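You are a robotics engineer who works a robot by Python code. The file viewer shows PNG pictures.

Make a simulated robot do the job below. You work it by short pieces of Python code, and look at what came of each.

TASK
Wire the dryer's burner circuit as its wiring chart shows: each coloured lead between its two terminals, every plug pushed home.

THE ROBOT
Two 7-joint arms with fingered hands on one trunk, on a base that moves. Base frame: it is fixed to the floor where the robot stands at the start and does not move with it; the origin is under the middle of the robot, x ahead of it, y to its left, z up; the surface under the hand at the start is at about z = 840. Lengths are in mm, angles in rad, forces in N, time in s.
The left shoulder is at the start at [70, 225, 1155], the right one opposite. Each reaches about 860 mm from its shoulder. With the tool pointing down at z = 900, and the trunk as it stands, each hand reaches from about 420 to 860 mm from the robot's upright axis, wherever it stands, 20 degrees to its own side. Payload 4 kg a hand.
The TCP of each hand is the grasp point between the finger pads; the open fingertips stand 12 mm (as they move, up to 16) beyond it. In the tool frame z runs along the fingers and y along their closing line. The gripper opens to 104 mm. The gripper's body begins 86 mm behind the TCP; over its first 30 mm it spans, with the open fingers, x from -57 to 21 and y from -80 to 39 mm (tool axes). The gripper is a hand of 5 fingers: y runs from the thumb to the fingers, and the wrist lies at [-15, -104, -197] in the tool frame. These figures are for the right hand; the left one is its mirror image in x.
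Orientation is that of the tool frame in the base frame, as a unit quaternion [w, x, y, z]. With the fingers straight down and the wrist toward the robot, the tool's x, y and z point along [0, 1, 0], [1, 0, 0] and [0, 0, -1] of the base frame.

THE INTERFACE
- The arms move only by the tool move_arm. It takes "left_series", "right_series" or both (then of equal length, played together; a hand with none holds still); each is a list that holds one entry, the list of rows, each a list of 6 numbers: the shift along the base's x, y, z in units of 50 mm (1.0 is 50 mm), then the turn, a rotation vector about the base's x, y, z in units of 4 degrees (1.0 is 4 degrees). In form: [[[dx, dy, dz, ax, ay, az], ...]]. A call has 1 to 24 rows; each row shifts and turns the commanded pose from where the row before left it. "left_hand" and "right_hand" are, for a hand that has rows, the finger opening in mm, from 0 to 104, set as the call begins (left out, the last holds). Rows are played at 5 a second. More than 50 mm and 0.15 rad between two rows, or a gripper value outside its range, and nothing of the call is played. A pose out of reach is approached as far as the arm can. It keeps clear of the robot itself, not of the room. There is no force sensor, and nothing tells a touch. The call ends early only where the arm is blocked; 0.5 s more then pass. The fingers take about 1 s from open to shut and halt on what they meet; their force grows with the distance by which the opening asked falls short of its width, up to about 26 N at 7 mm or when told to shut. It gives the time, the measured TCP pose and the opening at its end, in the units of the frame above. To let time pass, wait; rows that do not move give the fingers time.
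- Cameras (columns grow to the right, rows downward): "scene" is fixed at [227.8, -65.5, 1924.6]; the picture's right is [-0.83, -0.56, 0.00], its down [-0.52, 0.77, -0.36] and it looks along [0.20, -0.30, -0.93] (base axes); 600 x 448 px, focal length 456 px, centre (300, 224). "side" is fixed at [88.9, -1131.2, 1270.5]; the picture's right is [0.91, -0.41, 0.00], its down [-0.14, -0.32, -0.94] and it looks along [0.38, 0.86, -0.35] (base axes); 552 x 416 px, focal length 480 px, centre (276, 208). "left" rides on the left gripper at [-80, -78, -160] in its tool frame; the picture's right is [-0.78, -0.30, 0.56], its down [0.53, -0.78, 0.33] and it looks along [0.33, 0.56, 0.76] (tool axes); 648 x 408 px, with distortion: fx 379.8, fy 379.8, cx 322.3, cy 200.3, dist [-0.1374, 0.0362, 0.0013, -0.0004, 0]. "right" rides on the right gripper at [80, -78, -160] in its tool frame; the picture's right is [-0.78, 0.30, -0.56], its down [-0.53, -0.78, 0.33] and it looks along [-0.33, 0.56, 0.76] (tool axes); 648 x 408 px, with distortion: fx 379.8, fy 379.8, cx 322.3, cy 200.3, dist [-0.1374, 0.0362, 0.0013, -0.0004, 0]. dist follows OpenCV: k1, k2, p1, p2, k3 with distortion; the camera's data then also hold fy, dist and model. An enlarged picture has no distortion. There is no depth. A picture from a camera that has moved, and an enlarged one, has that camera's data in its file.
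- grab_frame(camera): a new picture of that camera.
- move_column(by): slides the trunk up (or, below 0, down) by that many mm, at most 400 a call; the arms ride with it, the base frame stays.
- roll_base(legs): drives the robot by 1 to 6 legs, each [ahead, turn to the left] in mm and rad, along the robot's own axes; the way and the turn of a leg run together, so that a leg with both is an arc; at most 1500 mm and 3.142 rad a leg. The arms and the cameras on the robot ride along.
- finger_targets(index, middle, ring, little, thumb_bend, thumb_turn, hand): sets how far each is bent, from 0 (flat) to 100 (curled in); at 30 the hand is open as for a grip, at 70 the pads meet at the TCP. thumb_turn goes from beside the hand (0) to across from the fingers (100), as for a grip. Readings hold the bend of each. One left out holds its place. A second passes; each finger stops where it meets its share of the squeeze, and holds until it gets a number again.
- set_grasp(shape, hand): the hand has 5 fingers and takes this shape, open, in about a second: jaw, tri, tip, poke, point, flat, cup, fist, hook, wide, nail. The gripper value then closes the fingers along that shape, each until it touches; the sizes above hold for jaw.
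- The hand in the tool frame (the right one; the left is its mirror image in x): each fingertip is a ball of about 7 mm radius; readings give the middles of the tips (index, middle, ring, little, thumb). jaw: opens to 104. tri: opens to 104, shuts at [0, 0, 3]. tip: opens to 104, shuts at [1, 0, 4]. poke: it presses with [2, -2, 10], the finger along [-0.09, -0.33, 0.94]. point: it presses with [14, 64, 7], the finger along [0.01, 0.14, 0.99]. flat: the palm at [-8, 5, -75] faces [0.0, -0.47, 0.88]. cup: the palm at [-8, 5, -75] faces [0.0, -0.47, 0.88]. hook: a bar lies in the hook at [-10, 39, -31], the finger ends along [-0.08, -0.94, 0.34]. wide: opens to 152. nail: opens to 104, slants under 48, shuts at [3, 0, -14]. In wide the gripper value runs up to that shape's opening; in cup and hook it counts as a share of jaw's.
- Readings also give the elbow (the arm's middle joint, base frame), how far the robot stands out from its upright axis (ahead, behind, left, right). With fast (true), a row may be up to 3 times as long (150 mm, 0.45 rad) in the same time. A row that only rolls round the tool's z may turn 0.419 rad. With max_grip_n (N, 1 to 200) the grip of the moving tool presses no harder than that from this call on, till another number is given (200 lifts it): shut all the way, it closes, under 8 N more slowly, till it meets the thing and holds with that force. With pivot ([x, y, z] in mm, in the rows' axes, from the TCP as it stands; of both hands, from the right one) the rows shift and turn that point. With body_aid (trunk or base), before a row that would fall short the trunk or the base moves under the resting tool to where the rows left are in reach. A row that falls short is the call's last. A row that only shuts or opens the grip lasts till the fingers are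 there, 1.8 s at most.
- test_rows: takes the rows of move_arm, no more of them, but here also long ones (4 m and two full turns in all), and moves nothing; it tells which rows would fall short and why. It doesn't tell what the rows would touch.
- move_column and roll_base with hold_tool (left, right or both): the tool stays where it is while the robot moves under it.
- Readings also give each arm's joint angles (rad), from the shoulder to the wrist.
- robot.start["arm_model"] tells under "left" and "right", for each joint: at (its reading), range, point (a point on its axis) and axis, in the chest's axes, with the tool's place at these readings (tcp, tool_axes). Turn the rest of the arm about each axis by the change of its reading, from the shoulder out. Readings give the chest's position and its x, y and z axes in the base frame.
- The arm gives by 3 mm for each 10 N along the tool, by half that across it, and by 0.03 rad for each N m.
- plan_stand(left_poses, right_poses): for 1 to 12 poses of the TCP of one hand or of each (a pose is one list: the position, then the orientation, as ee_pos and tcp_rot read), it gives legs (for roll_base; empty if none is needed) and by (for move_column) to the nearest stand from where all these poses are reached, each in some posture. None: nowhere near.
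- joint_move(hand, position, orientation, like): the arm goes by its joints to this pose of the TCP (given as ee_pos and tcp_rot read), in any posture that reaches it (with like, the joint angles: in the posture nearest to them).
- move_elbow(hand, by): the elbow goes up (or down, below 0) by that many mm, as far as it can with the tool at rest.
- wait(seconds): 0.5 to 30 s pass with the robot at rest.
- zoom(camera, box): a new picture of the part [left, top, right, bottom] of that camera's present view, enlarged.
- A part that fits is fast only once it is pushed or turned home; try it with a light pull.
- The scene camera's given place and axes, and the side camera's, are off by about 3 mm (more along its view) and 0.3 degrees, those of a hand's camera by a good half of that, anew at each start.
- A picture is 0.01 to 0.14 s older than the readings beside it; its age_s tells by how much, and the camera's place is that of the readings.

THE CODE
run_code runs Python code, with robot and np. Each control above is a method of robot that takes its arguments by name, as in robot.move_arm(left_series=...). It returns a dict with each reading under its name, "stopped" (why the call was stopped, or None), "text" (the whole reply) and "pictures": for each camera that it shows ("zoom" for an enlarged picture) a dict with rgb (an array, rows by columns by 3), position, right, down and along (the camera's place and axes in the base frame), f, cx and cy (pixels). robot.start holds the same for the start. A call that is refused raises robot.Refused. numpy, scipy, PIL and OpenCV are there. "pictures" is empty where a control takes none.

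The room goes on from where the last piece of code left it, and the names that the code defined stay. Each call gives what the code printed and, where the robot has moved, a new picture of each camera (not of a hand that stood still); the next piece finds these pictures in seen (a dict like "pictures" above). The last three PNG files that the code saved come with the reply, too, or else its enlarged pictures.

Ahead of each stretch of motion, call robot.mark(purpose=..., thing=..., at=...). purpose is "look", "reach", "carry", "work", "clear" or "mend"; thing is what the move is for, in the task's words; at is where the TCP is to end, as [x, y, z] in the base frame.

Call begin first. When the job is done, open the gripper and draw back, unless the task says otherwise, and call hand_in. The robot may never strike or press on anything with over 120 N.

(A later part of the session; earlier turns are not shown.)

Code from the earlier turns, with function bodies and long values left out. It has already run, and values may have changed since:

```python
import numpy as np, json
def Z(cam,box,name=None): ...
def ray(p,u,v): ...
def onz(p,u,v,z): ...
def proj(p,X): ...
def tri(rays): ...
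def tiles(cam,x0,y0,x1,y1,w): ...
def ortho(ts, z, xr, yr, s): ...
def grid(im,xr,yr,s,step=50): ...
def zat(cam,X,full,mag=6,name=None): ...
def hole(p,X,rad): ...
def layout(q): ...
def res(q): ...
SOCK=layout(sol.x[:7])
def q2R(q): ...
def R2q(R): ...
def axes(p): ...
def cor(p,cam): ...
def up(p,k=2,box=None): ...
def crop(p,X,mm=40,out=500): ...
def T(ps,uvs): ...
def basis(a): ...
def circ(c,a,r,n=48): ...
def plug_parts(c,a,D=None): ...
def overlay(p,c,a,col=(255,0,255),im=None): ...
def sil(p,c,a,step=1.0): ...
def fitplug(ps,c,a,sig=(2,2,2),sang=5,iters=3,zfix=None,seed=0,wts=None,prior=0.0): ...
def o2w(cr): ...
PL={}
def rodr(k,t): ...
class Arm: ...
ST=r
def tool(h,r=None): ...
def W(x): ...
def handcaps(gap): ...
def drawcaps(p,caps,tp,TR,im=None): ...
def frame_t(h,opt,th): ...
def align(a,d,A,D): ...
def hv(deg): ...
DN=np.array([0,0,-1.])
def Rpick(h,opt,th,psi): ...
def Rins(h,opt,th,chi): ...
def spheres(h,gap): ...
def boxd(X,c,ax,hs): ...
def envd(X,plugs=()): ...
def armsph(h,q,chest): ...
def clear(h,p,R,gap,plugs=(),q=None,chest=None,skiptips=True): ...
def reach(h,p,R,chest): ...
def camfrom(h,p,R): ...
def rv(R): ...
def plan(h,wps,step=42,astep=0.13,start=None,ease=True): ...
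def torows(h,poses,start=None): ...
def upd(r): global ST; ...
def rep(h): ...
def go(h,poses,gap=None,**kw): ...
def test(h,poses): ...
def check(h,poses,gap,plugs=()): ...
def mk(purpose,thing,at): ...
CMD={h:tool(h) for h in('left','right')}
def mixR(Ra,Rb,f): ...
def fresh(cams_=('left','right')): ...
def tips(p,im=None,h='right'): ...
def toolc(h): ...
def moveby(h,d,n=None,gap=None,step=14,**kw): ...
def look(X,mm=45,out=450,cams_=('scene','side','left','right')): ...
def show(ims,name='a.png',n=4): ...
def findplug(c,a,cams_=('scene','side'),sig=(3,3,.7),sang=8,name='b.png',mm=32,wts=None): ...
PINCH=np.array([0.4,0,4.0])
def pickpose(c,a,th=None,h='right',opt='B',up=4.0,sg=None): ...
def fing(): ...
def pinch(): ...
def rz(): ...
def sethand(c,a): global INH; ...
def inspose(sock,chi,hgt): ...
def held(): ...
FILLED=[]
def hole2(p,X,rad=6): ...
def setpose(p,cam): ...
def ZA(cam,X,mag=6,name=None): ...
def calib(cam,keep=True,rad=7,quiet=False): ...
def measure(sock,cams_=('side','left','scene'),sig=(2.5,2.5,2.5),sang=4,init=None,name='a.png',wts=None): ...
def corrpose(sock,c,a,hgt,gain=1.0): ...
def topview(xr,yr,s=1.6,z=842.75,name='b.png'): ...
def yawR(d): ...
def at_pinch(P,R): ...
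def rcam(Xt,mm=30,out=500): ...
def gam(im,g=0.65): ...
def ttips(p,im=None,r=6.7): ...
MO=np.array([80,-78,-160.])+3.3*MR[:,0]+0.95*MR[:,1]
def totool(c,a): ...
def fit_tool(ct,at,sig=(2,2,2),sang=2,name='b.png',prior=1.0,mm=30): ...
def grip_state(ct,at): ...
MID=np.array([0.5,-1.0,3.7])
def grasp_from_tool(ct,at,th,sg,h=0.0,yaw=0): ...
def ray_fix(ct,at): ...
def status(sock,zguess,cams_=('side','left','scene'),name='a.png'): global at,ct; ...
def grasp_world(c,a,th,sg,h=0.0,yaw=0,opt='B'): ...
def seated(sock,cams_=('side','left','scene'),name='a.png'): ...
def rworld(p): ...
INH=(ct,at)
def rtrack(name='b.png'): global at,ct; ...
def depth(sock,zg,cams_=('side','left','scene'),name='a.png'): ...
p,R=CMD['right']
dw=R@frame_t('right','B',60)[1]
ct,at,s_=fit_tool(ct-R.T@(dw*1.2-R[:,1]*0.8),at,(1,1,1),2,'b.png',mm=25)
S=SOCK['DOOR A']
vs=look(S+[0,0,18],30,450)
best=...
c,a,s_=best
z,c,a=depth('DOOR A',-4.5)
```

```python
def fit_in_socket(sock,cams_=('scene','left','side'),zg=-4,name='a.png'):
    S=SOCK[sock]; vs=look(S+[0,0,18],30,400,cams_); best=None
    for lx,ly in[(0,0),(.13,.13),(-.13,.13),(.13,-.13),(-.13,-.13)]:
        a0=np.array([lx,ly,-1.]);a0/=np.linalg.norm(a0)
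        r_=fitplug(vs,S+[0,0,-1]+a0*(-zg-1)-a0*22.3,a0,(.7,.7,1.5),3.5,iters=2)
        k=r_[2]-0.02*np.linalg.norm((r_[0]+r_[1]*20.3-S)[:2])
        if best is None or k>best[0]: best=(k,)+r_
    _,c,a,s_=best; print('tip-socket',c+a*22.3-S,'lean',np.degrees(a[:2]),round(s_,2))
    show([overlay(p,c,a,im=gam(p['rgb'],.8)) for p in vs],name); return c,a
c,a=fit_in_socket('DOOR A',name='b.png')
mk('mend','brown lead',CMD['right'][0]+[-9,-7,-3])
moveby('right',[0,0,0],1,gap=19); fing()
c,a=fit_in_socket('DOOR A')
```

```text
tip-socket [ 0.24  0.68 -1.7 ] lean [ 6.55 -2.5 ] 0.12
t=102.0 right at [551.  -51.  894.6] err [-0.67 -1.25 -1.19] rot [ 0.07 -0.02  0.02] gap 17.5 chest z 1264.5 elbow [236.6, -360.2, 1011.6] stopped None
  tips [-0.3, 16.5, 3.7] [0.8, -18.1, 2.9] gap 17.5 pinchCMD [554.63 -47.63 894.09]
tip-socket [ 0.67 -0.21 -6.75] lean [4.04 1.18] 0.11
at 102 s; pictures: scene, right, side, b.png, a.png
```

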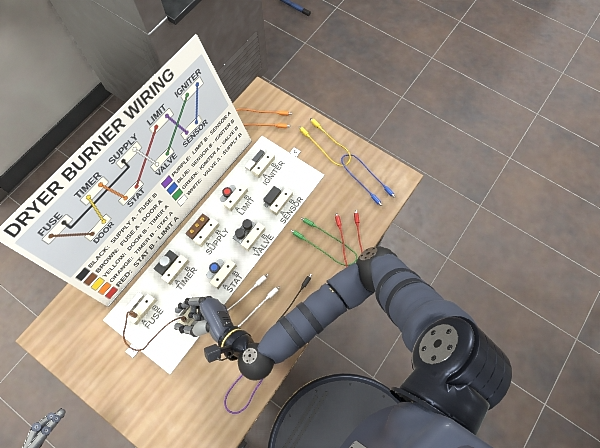

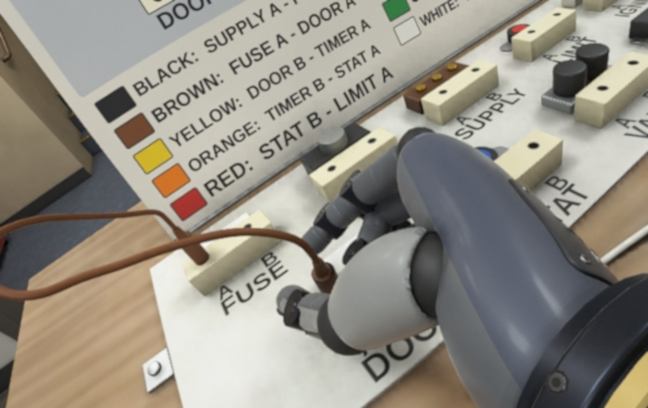

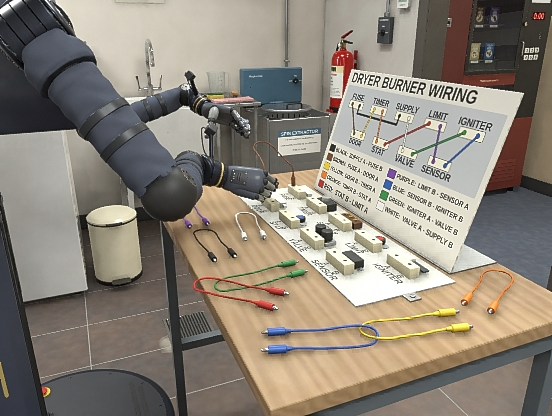

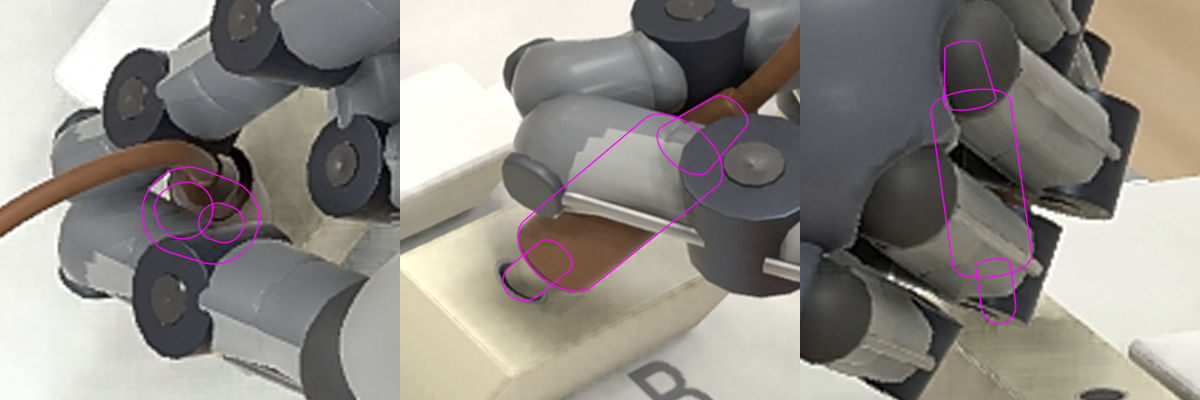

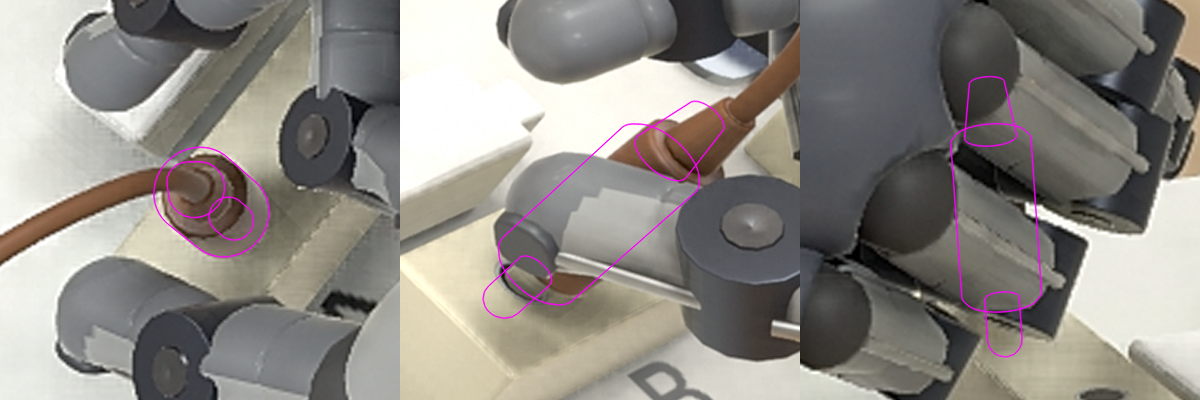

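```python
a=np.array([0.11,0.08,-1.]);a/=np.linalg.norm(a); c=S+[0,0,-3.6]-a*22.3
vs=look(c,30,400,('scene','left')); c,a,s_=fitplug(vs,c,a,(.7,.7,1),2.5,prior=1); print(c+a*22.3-S,np.degrees(a[:2]),s_)
show([overlay(p,c,a,im=gam(p['rgb'],.8)) for p in vs],'b.png')
ct,at=totool(c+[1.5,1.5,0],a)
p,R=CMD['right']; cw=p+R@ct; aw=R@at; dw=R@frame_t('right','B',52)[1]
p1=cw-aw*4.5+dw*0.5-R@MID
print(p1-p,clear('right',p1-[0,0,7],R,20,FILLED))
go('right',plan('right',[(p1,R)],step=7,ease=False)); fing()
ct,at,s_=fit_tool(R.T@(cw-p1),at,(2,2,2),3,'a.png',mm=25); g=grip_state(ct,at); print(g,s_)
```

```text
[ 0.25 -0.1  -3.41] [7.   1.32] 0.24532759263707504
[-8.59 -7.51 -4.77] {'table': (23.1, 13), 'chart': (163.2, 1), 'blocks': (7.9, 11), 'plugs': (101.5, 0)}
t=102.8 right at [542.4 -60.3 892.2] err [-0.68 -3.04  1.18] rot [ 0.07 -0.02  0.02] gap 17.6 chest z 1264.5 elbow [231.1, -369.2, 1014.2] stopped None
  tips [-0.3, 16.5, 3.7] [0.8, -18.1, 2.9] gap 17.6 pinchCMD [546.04 -55.14 889.32]
{'s': -6.6, 'h': -0.5, 'lat': -1.9, 'sep': 34.6, 'th': 51.3, 'skew': -0.0} 0.3109728162761669
at 103 s; pictures: scene, right, side, b.png, a.png
```

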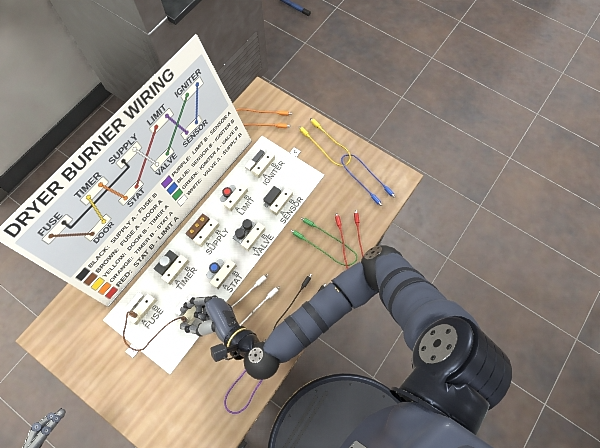

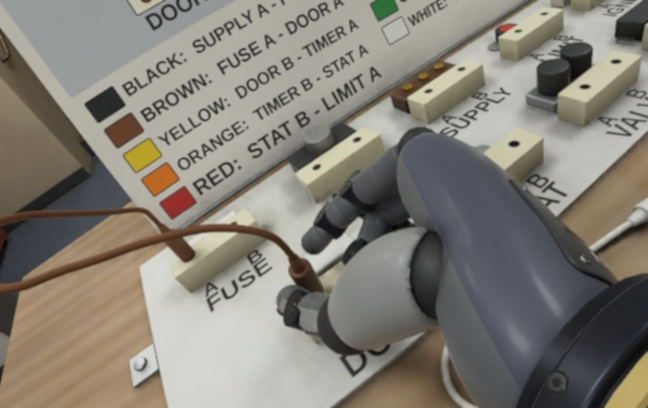

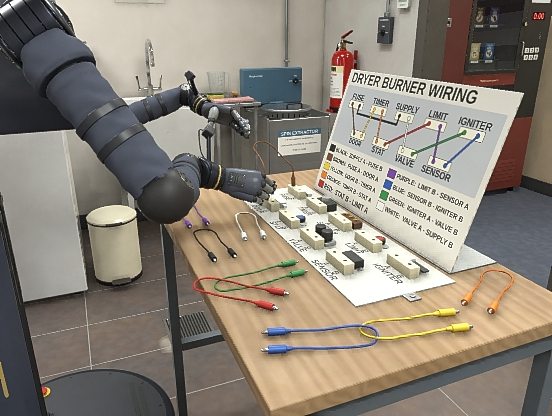

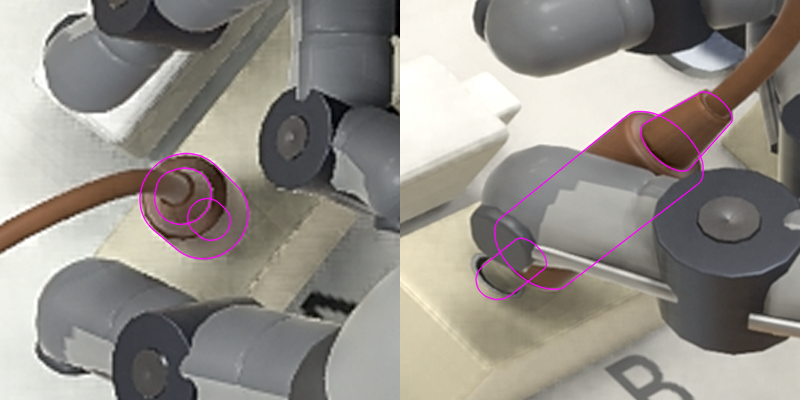

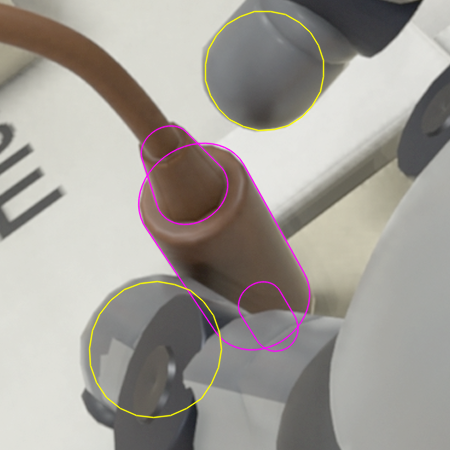

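```python
def tips_via_plug(vs,c,ct,r=7.0):
    R=CMD['right'][1]; t=c-R@ct; f=ST['right_fingertips']
    print('true tool minus cmd',t-CMD['right'][0])
    return [drawcaps(p,[(f[0],f[0],r),(f[4],f[4],r)],t,R,overlay(p,c,a,im=gam(p['rgb'],.8))) for p in vs]
vs=look(c,30,500,('scene','left')); c,a,s_=fitplug(vs,c,a,(.5,.5,.7),1.5,prior=1); print(c+a*22.3-S,np.degrees(a[:2]),s_)
show(tips_via_plug(vs,c,ct))
```

```text
[ 0.25 -0.15 -3.55] [6.85 1.2 ] 0.28781389802262175
true tool minus cmd [-2.36 -0.61 -1.06]
at 103 s; pictures: a.png
```

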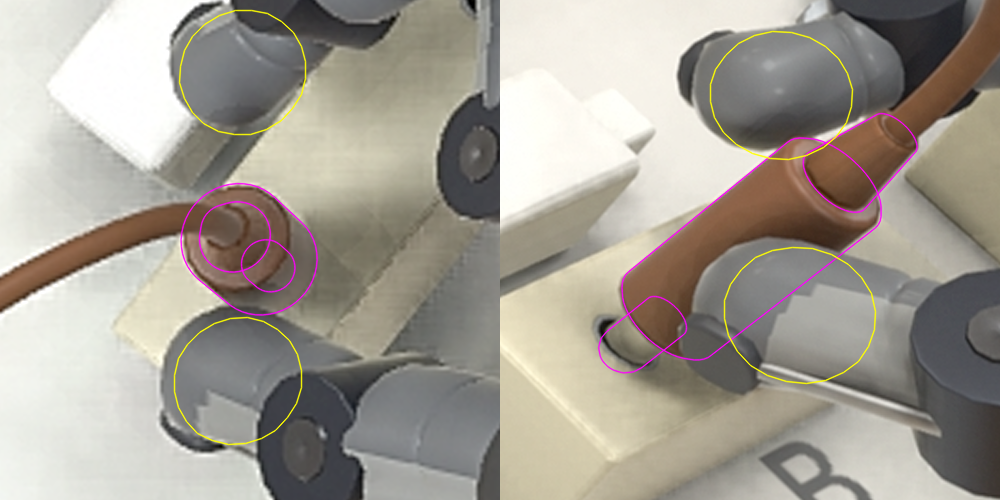

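```python
w=MID-MO; w/=np.linalg.norm(w); MO=MO-w*3.0
R=CMD['right'][1]
moveby('right',-R[:,1]*2.4-dw*0.3,1)
moveby('right',[0,0,0],2,gap=0,max_grip_n=6); fing()
ct,at,s_=fit_tool(MID+at*4.3-frame_t('right','B',51)[1]*1.5,at,(1.5,1.5,1.5),2.5,'b.png',mm=22); print(grip_state(ct,at),grip_state(ray_fix(ct,at),at),s_)
g=grip_state(ray_fix(ct,at),at)
if -2.8<g['h']<0.2:
    mk('work','brown lead',CMD['right'][0]+[2.5,0.5,-13])
    moveby('right',[2.3,0.4,-1.5],2,gap=0,max_grip_n=12); fing(); z,c,a=depth('DOOR A',-3.8,('left','scene')); rtrack()
```

```text
t=103.5 right at [541.1 -56.9 891. ] err [-0.28 -1.35  0.2 ] rot [ 0.07 -0.02  0.02] gap 17.6 chest z 1264.5 elbow [227.9, -365.2, 1013.9] stopped None
t=105.6 right at [539.8 -57.5 891.9] err [-1.58 -1.95  1.1 ] rot [ 0.07 -0.02  0.02] gap 6.9 chest z 1264.5 elbow [227.9, -365.2, 1013.9] stopped None
  tips [1.9, 10.2, 3.8] [-0.3, -12.4, 3.2] gap 6.9 pinchCMD [544.34 -53.43 889.1 ]
{'s': -4.5, 'h': -1.8, 'lat': 0.3, 'sep': 22.7, 'th': 50.8, 'skew': -1.5} {'s': -3.8, 'h': -2.1, 'lat': -0.1, 'sep': 22.7, 'th': 50.8, 'skew': -1.5} 0.23357749460448307
t=106.4 right at [542.2 -57.2 890.6] err [-1.48 -2.05  1.3 ] rot [ 0.12 -0.17  0.04] gap 5.2 chest z 1264.6 elbow [229.4, -365.6, 1009.8] stopped None
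  tips [1.9, 10.2, 3.8] [0.5, -11.2, 2.7] gap 5.2 pinchCMD [546.64 -53.03 887.6 ]
tip-socket [ 0.57 -0.24 -3.73] lean deg (tip toward x,y) [4.   2.16] score 0.25
  in-hand shift [ 0.28  0.4  -0.05] turn 1.1 th 51.9 score 0.22
at 106 s; pictures: scene, right, side, a.png, b.png
```

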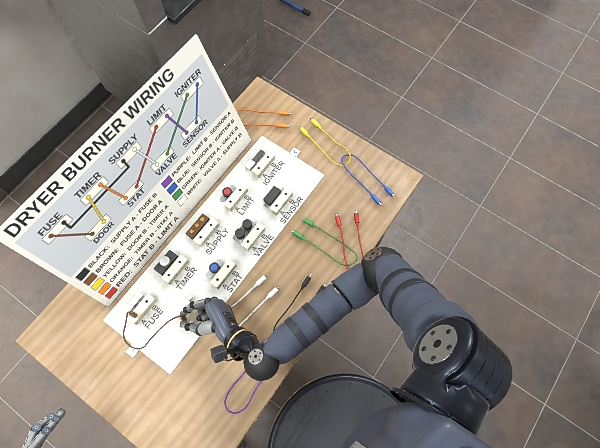

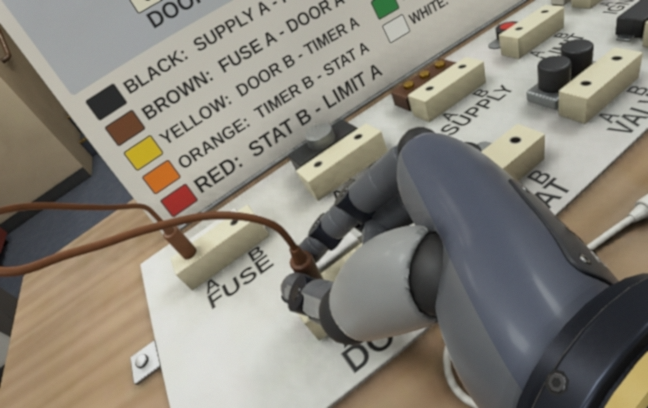

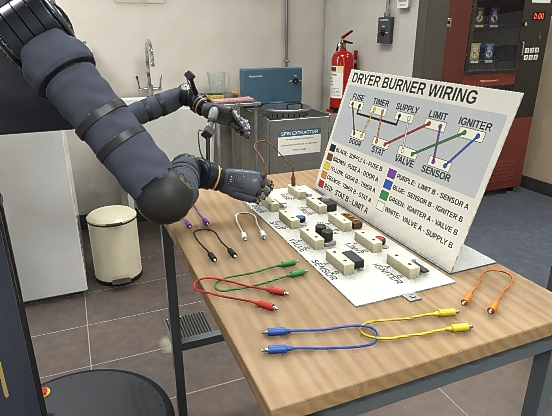

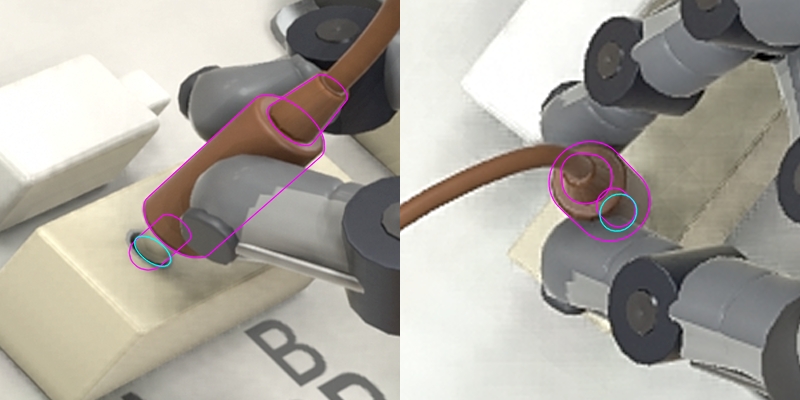

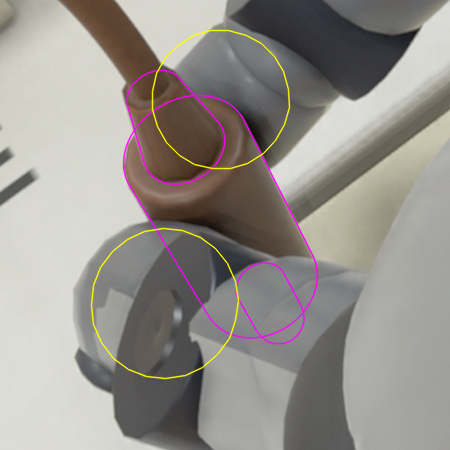

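```python
moveby('right',[1.7,0.9,-5.5],2); fing(); z,c,a=depth('DOOR A',-5,('left','scene')); sl=rtrack()
if z>-8.3 and sl<1.0:
    moveby('right',np.r_[np.clip(a[:2]*22,-1.5,1.5),-4.5],2); fing(); z,c,a=depth('DOOR A',-8,('left','scene')); sl=rtrack()
```

```text
t=107.2 right at [543.6 -56.4 887.9] err [-1.78 -2.15  4.1 ] rot [ 0.12 -0.28 -0.12] gap 5.5 chest z 1265.0 elbow [224.3, -365.9, 1003.9] stopped None
  tips [1.9, 10.2, 3.8] [1.6, -11.6, 3.4] gap 5.5 pinchCMD [548.34 -52.13 882.1 ]
tip-socket [ 0.78 -0.06 -5.68] lean deg (tip toward x,y) [-0.32  1.32] score 0.23
  in-hand shift [0.63 0.32 0.15] turn 2.5 th 54.3 score 0.21
t=107.9 right at [544.1 -55.  883.2] err [-1.15 -1.26  3.9 ] rot [ 0.25 -0.34 -0.08] gap 6.1 chest z 1264.9 elbow [223.5, -361.1, 1002.2] stopped None
  tips [1.9, 10.2, 3.8] [1.6, -11.6, 3.4] gap 6.1 pinchCMD [548.21 -51.62 877.6 ]
tip-socket [ 0.56  0.95 -9.22] lean deg (tip toward x,y) [-3.53  2.51] score 0.19
  in-hand shift [ 0.2   0.48 -0.13] turn 1.0 th 55.3 score 0.22
at 108 s; pictures: scene, right, side, a.png, b.png
```

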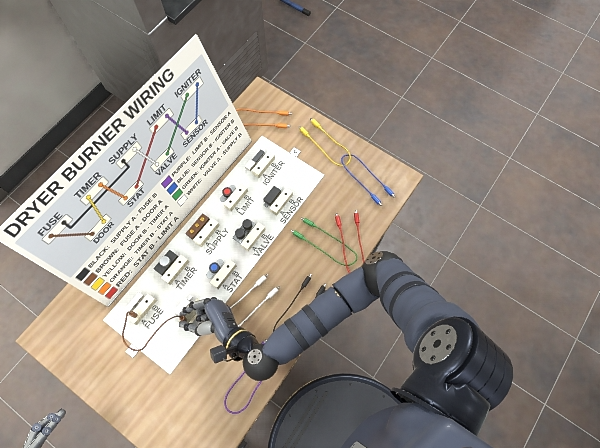

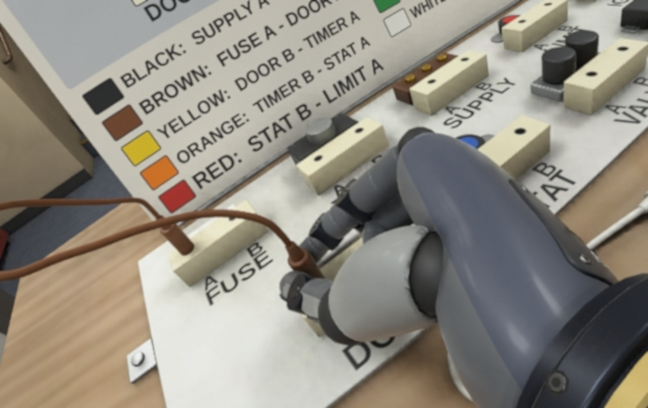

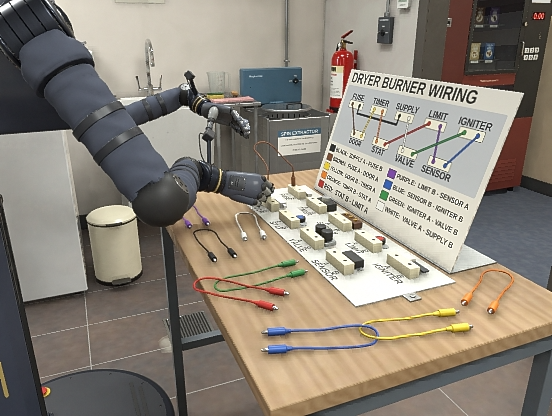

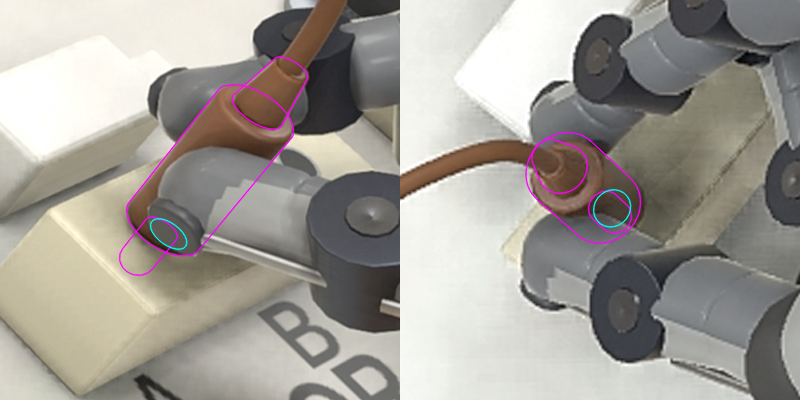

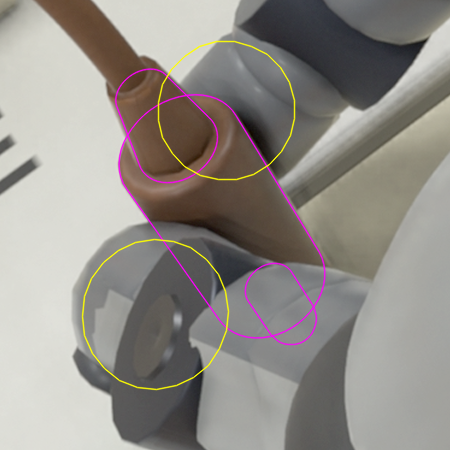

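```python
moveby('right',[-0.8,0.3,7.6],2); fing(); z,c,a=depth('DOOR A',-9,('left','scene'))
if z<-8.6:
    mk('clear','brown lead',CMD['right'][0]+[-15,-12,20])
    moveby('right',[0,0,0],1,gap=22); FILLED.append('DOOR A')
topview((260,720),(-420,200),1.5)
```

```text
t=109.0 right at [543.3 -55.1 885.1] err [-1.15 -1.66 -1.8 ] rot [-0.01  0.22  0.01] gap 6.1 chest z 1264.3 elbow [219.8, -361.9, 1007.4] stopped None
  tips [1.9, 10.2, 3.8] [-0.2, -11.5, 2.8] gap 6.1 pinchCMD [547.41 -51.32 885.2 ]
tip-socket [-0.41  0.7  -9.52] lean deg (tip toward x,y) [0.05 1.96] score 0.22
t=110.9 right at [543.9 -56.4 885.9] err [-0.55 -2.96 -1.  ] rot [ 0.07 -0.14 -0.14] gap 20.5 chest z 1264.4 elbow [219.8, -361.9, 1007.4] stopped None
at 111 s; pictures: scene, right, side, a.png, b.png
```

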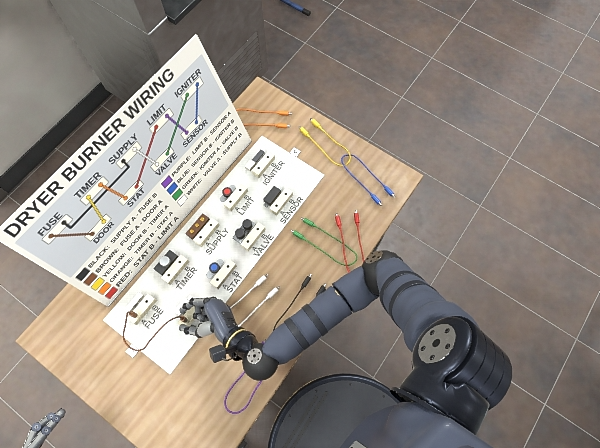

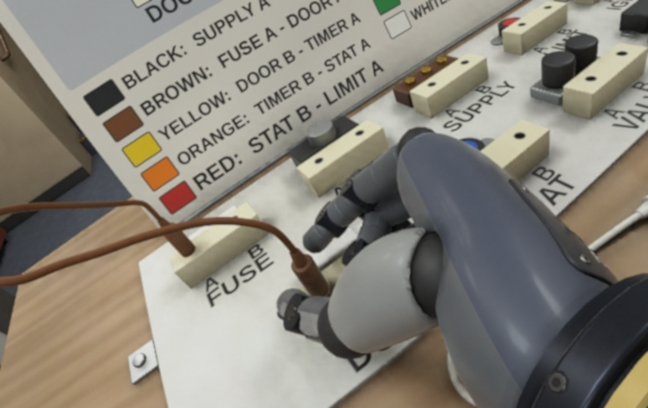

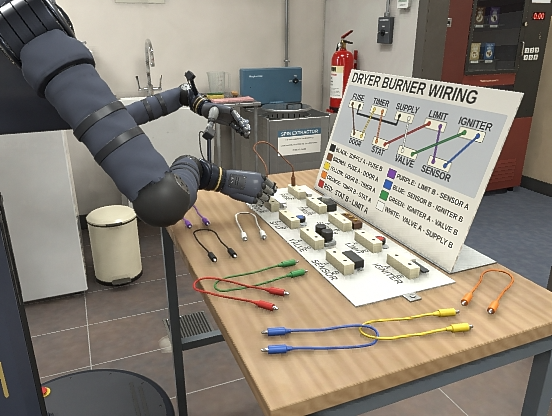

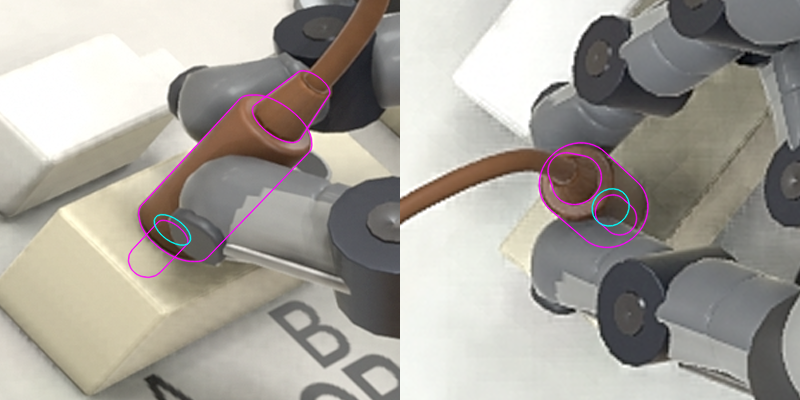

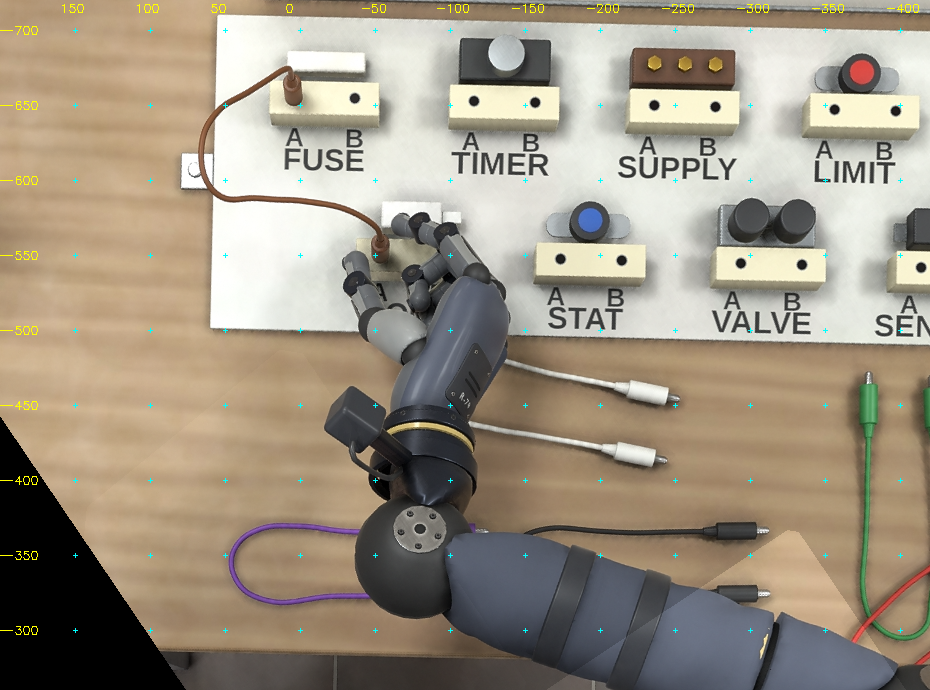

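```python
def fit_tool2(ct,at,sig=(1.5,1.5,1.5),sang=4,name='b.png',mm=24,n=3,prior=0.6):
    p=rcam(ct,mm,450); best=None
    for sd in range(n):
        k=1+0.4*sd; r_=fitplug([p],ct,at,tuple(np.array(sig)*k),sang*k,seed=sd,prior=prior)
        if best is None or r_[2]>best[2]+0.004: best=r_
    if name: show([ttips(p,overlay(p,best[0],best[1],im=gam(p['rgb'],.55)))],name)
    return best
def retreat(back=16,upw=24):
    p,R=CMD['right']; P=p+R@PINCH; d=R[:,2].copy(); d[2]=0; d/=np.linalg.norm(d)
    return at_pinch(P-d*back+[0,0,upw],R)
def okrows(ps): 
    t=test('right',ps); ok=t.startswith('every')
    if not ok: print(t[:330])
    return ok
def hoverfit(c,a):
    ct,at=totool(c,a); ct2,at2,s_=fit_tool2(ct,at,(1.5,1.5,1.5),1.5,mm=30,prior=1.5)
    print(grip_state(ct2,at2),round(s_,2),'offset',CMD['right'][1]@(ct2-ct)); return ct2,at2
c,a=PL['black1']=findplug(*PL['black1'],sig=(1,1,.7),sang=2,name=None)
TH=37; SG=-5
p1,R1=grasp_world(c,hv(np.degrees(np.arctan2(a[1],a[0]))),TH,SG,h=0.3); p0,R0=CMD['right']
wps=[retreat(),at_pinch([455,-175,950],mixR(R0,R1,0.5)),(p1+[12,12,50],mixR(R0,R1,0.93)),(p1+[0,0,16],R1,15)]
ps=plan('right',wps,step=38); print(check('right',ps+[(p1,R1)],20,FILLED))
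if okrows(ps+[(p1,R1)]):
    mk('reach','black lead',p1); go('right',ps,gap=20); ct,at=hoverfit(c,a)
    calib('left'); _=seated('DOOR A')
```

```text
plug [ 366.31 -290.38  842.77] az -89.1 el 0.4 score 0.31
(22, 0.04, {'table': (1.7, 1, 21), 'chart': (174.9, 1, 0), 'blocks': (25.4, 14, 0), 'plugs': (4.2, 3, 0)})
t=115.6 right at [ 369.1 -286.4  864.6] err [-0.09 -1.49 -0.2 ] rot [-0.06 -0.15 -0.09] gap 18.6 chest z 1267.3 elbow [350.6, -376.6, 1176.2] stopped None
{'s': -4.2, 'h': 17.3, 'lat': -0.4, 'sep': 34.3, 'th': 37.7, 'skew': -1.2} 0.33 offset [-0.01  0.66 -0.29]
calib left 15 holes [-0.04 -0.12 -0.52 -0.03 -0.   -0.  ] res 0.08
tip-socket [-0.12  0.21 -9.55] lean deg (tip toward x,y) [-0.09  0.8 ] score 0.38
at 116 s; pictures: scene, right, side, b.png, a.png
```

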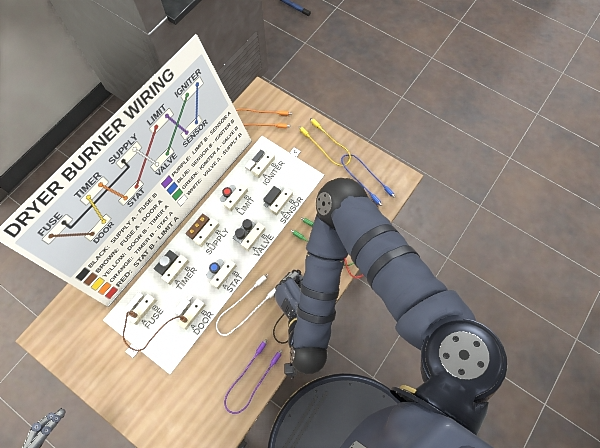

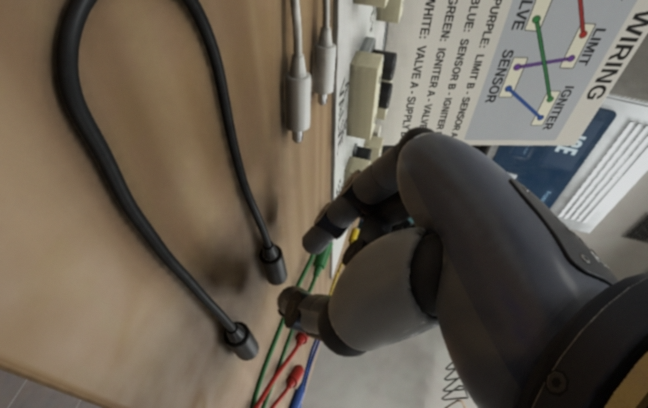

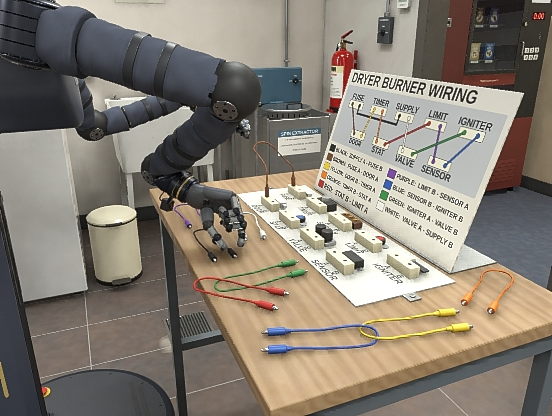

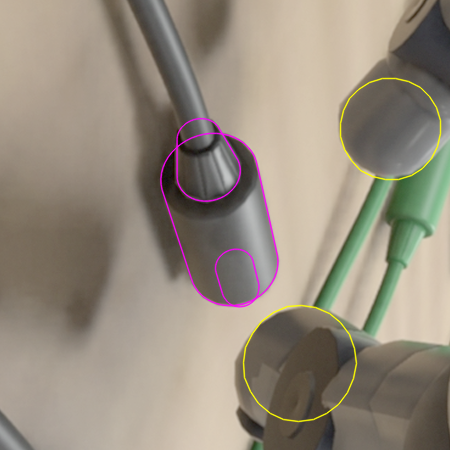

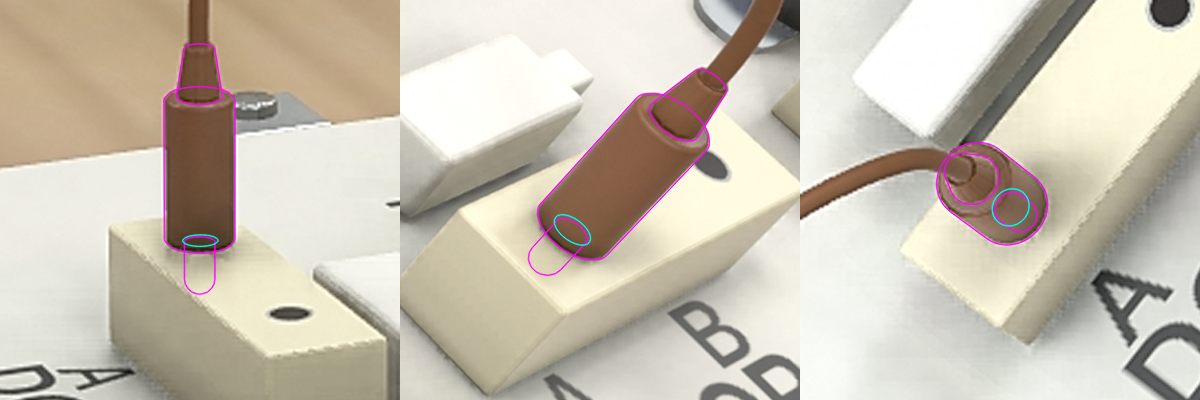

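```python
def descend_close(ct,at,thing,sock,hcmd=0.3,force=6,lift=24,sg=None):
    global INH
    p,R=CMD['right']; cw=p+R@ct; aw=R@at; dw=DN-aw*(DN@aw); dw/=np.linalg.norm(dw); sg=SG if sg is None else sg
    p1=cw+aw*sg-dw*hcmd-R@MID
    go('right',plan('right',[(p1+[0,0,4],R),(p1,R,5)],step=8,ease=False))
    c1,a1,s_=fit_tool2(R.T@(cw-p1),at,(1,1,1.5),1.5,None,n=1); print('down',grip_state(c1,a1),round(s_,2))
    moveby('right',[0,0,0],2,gap=0,max_grip_n=force); fing()
    mk('carry',thing,SOCK[sock]+[0,0,30])
    moveby('right',[0,0,lift],int(lift/8)); fing()
    return inhand(at,sg)
def inhand(at,sg=None,h=1.8,name='b.png'):
    global INH,TH
    d=np.cross([0,1,0],at); d*=np.sign(d[2])/np.linalg.norm(d)
    ct,at,s_=fit_tool2(MID-at*(SG if sg is None else sg)+d*h,at,(1.3,1.3,1.3),3,name,mm=22)
    c2=ray_fix(ct,at); g=grip_state(c2,at); print('held',g,round(s_,2)); INH=(c2,at); TH=g['th']; return c2,at
ct,at=descend_close(ct,at,'black lead','SUPPLY A')
```

```text
t=116.4 right at [ 368.1 -285.9  849.7] err [-1.18 -1.66  1.25] rot [-0.09 -0.4  -0.24] gap 18.3 chest z 1267.8 elbow [350.9, -369.0, 1168.9] stopped None
down {'s': -4.4, 'h': 1.2, 'lat': -1.1, 'sep': 35.5, 'th': 37.5, 'skew': -1.4} 0.22
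t=117.3 right at [ 368.7 -285.1  850.9] err [-0.58 -0.86  2.45] rot [-0.09 -0.55 -0.16] gap 0.0 chest z 1267.6 elbow [351.7, -368.0, 1171.9] stopped None
  tips [-0.4, 13.4, 6.5] [-1.1, -9.7, 5.3] gap 0.0 pinchCMD [ 369.33 -287.19  845.72]
t=118.4 right at [ 367.9 -285.3  872.3] err [-1.38 -1.06 -0.15] rot [ 0.09 -0.15 -0.09] gap 1.3 chest z 1263.8 elbow [353.7, -371.3, 1184.0] stopped None
  tips [0.9, 11.7, 4.7] [-0.2, -10.6, 4.4] gap 1.3 pinchCMD [ 369.33 -287.19  869.72]
held {'s': -3.4, 'h': 1.2, 'lat': 0.1, 'sep': 22.3, 'th': 38.0, 'skew': 0.9} 0.21
at 119 s; pictures: scene, right, side, b.png
```

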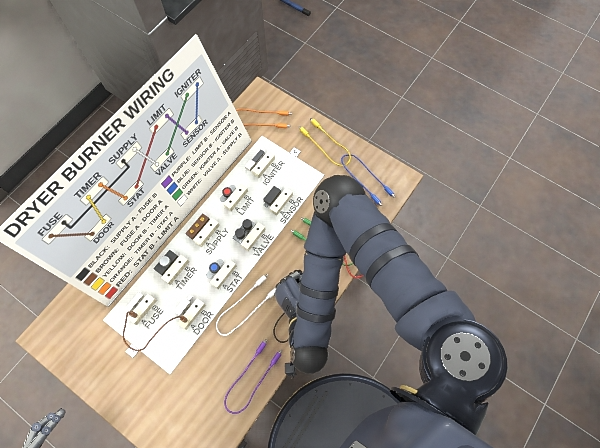

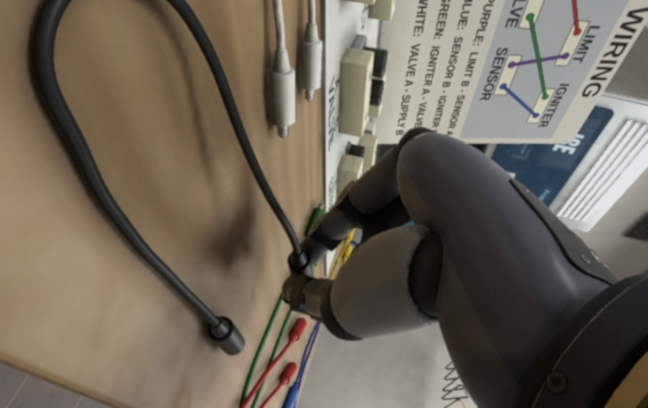

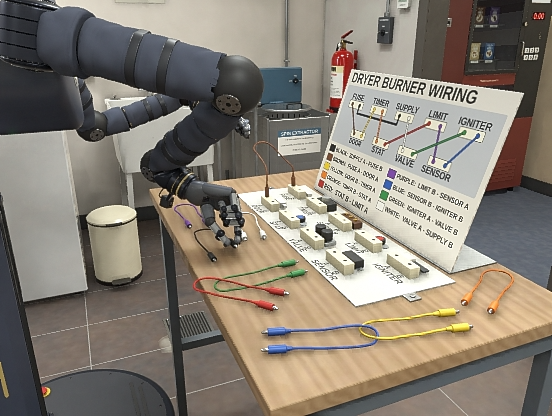

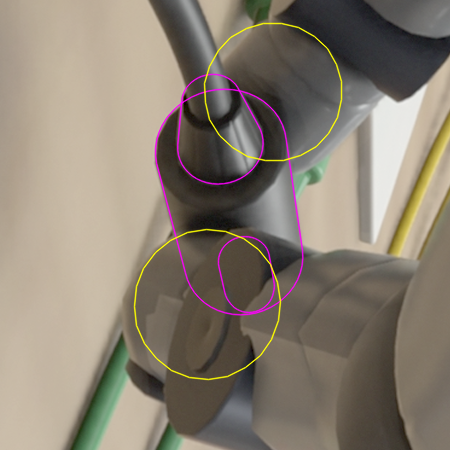

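```python
def carry(sock,chi,thing,mids,hgt=6,cams_=('side','left','scene')):
    p2,R2=inspose(sock,chi,hgt); p0,R0=CMD['right']
    pe,Re=inspose(sock,chi,-9.3); print('at home',clear('right',pe,Re,22,FILLED))
    P2=p2+R2@PINCH; back=np.array(mids[-1][0],float)-P2; back[2]=0; back*=min(1,10/np.linalg.norm(back))
    wps=[at_pinch(P,m if isinstance(m,np.ndarray) else mixR(R0,R2,m)) for P,m in mids]
    wps+=[at_pinch(P2+back+[0,0,14],mixR(wps[-1][1],R2,0.9)),(p2,R2,8)]
    ps=plan('right',wps,step=32,astep=0.13); print(check('right',ps,14,FILLED))
    if not okrows(ps): return None
    mk('carry',thing,p2); go('right',ps); fing()
    if 'left' in cams_: calib('left')
    return measure(sock,cams_)
r_=carry('SUPPLY A',88,'black lead',[([420,-262,935],0.3),([560,-238,950],0.75)])
if r_: c,a=r_; ct,at=inhand(at,-3.4,1.2)
```

```text
at home {'table': (44.9, 14), 'chart': (45.8, 2), 'blocks': (17.6, 13), 'plugs': (185.6, 3)}
(17, 0.03, {'table': (33.8, 1, 0), 'chart': (50.6, 8, 16), 'blocks': (31.9, 13, 16), 'plugs': (176.8, 3, 11)})
t=122.4 right at [ 643.5 -239.7  900.4] err [ 0.08 -0.68 -0.9 ] rot [-0.07  0.14  0.22] gap 0.1 chest z 1267.9 elbow [277.8, -470.7, 1187.1] stopped None
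  tips [0.6, 12.2, 5.5] [0.0, -9.4, 4.2] gap 0.1 pinchCMD [ 643.47 -236.25  898.39]
calib left 14 holes [-0.19 -0.09  0.18  0.01 -0.02  0.  ] res 0.12
tip-socket [-0.23 -2.34  5.78] lean deg (tip toward x,y) [-1.82 -1.62] score 0.28
held {'s': -2.9, 'h': 1.7, 'lat': -0.4, 'sep': 21.6, 'th': 39.8, 'skew': -1.1} 0.24
at 126 s; pictures: scene, right, side, a.png, b.png
```

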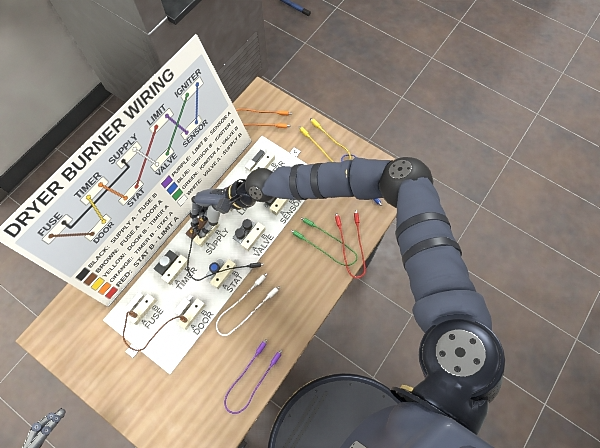

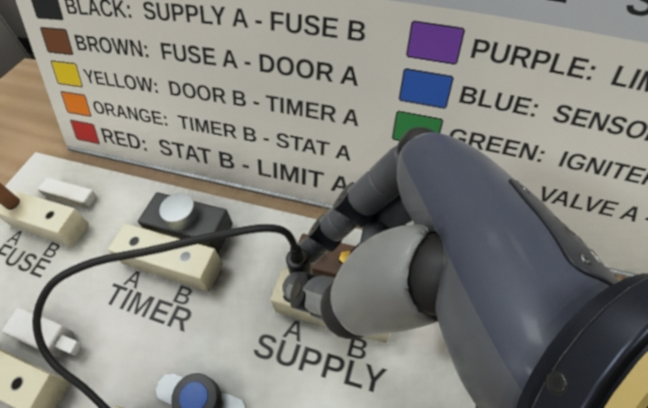

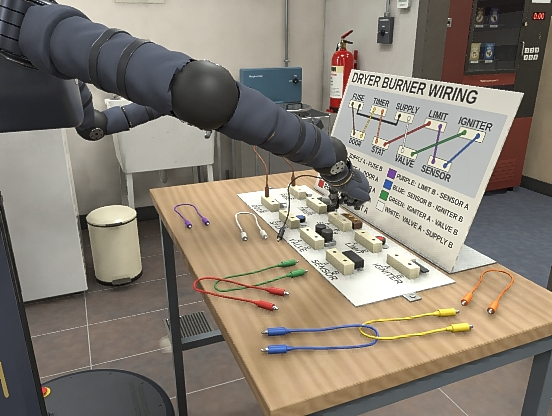

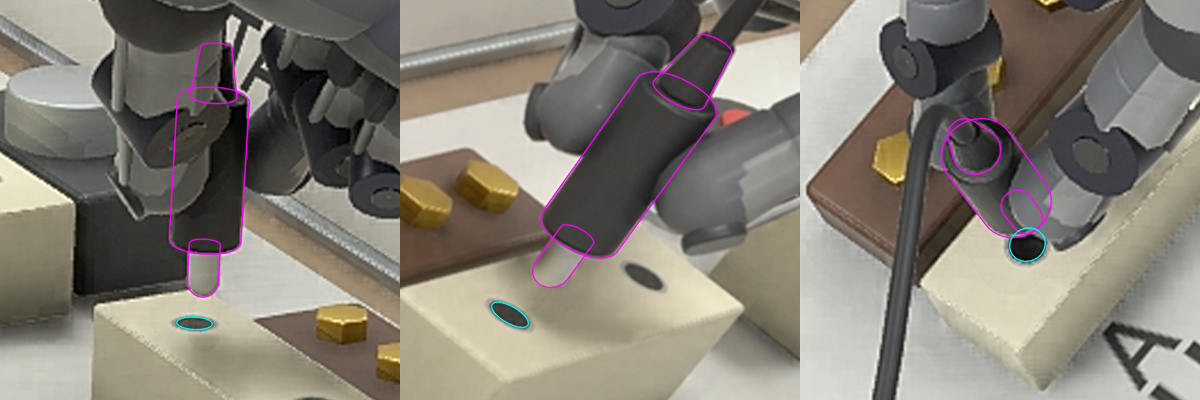

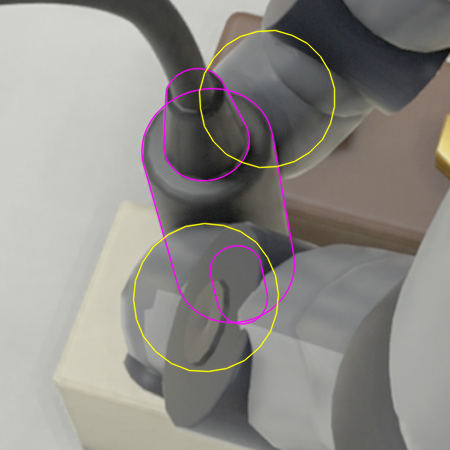

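```python
def start_in(sock,c,a,thing,cams_=('side','left','scene'),cmd=-6.6,force=8):
    p,R=corrpose(sock,c,a,1.5); p3,R3=corrpose(sock,c,a,-2.0)
    mk('work',thing,p3+[0,0,-8])
    n=2 if np.degrees(np.linalg.norm(a[:2]))>4 or np.linalg.norm(p-CMD['right'][0])>8 else 1
    p0,R0=CMD['right']
    go('right',[(p0+(p-p0)*(i+1)/n,mixR(R0,R,(i+1)/n)) for i in range(n)]+[(p3,R3)],gap=0,max_grip_n=force)
    z,c,a=depth(sock,-1.6,cams_)
    e=(c+a*22.3-SOCK[sock])[:2]
    if np.linalg.norm(e)>1.3 or z>-0.6: print('NOT IN'); return None
    moveby('right',np.r_[np.clip(a[:2]*20-e*0.5,-1,1),cmd+2.0],2); fing()
    z,c,a=depth(sock,-3.3,cams_); rtrack(); return z,c,a
r_=start_in('SUPPLY A',c,a,'black lead')
if r_: z,c,a=r_
```

```text
t=126.4 right at [ 640.8 -237.6  894. ] err [-1.92 -0.09  0.58] rot [0.33 0.18 0.29] gap 1.1 chest z 1267.9 elbow [268.4, -470.8, 1168.8] stopped None
tip-socket [-0.04 -0.13 -1.18] lean deg (tip toward x,y) [ 0.74 -1.55] score 0.25
t=128.0 right at [ 642.3 -237.7  890.4] err [-0.7   0.28  1.58] rot [0.18 0.18 0.29] gap 0.1 chest z 1268.6 elbow [271.1, -467.8, 1165.5] stopped None
  tips [1.6, 10.4, 5.6] [1.3, -9.9, 3.0] gap 0.1 pinchCMD [ 643.14 -235.13  886.  ]
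tip-socket [ 0.32  0.19 -3.22] lean deg (tip toward x,y) [-2.66 -1.35] score 0.21
  in-hand shift [0.73 0.63 0.04] turn 3.0 th 41.5 score 0.24
at 128 s; pictures: scene, right, side, a.png, b.png
```

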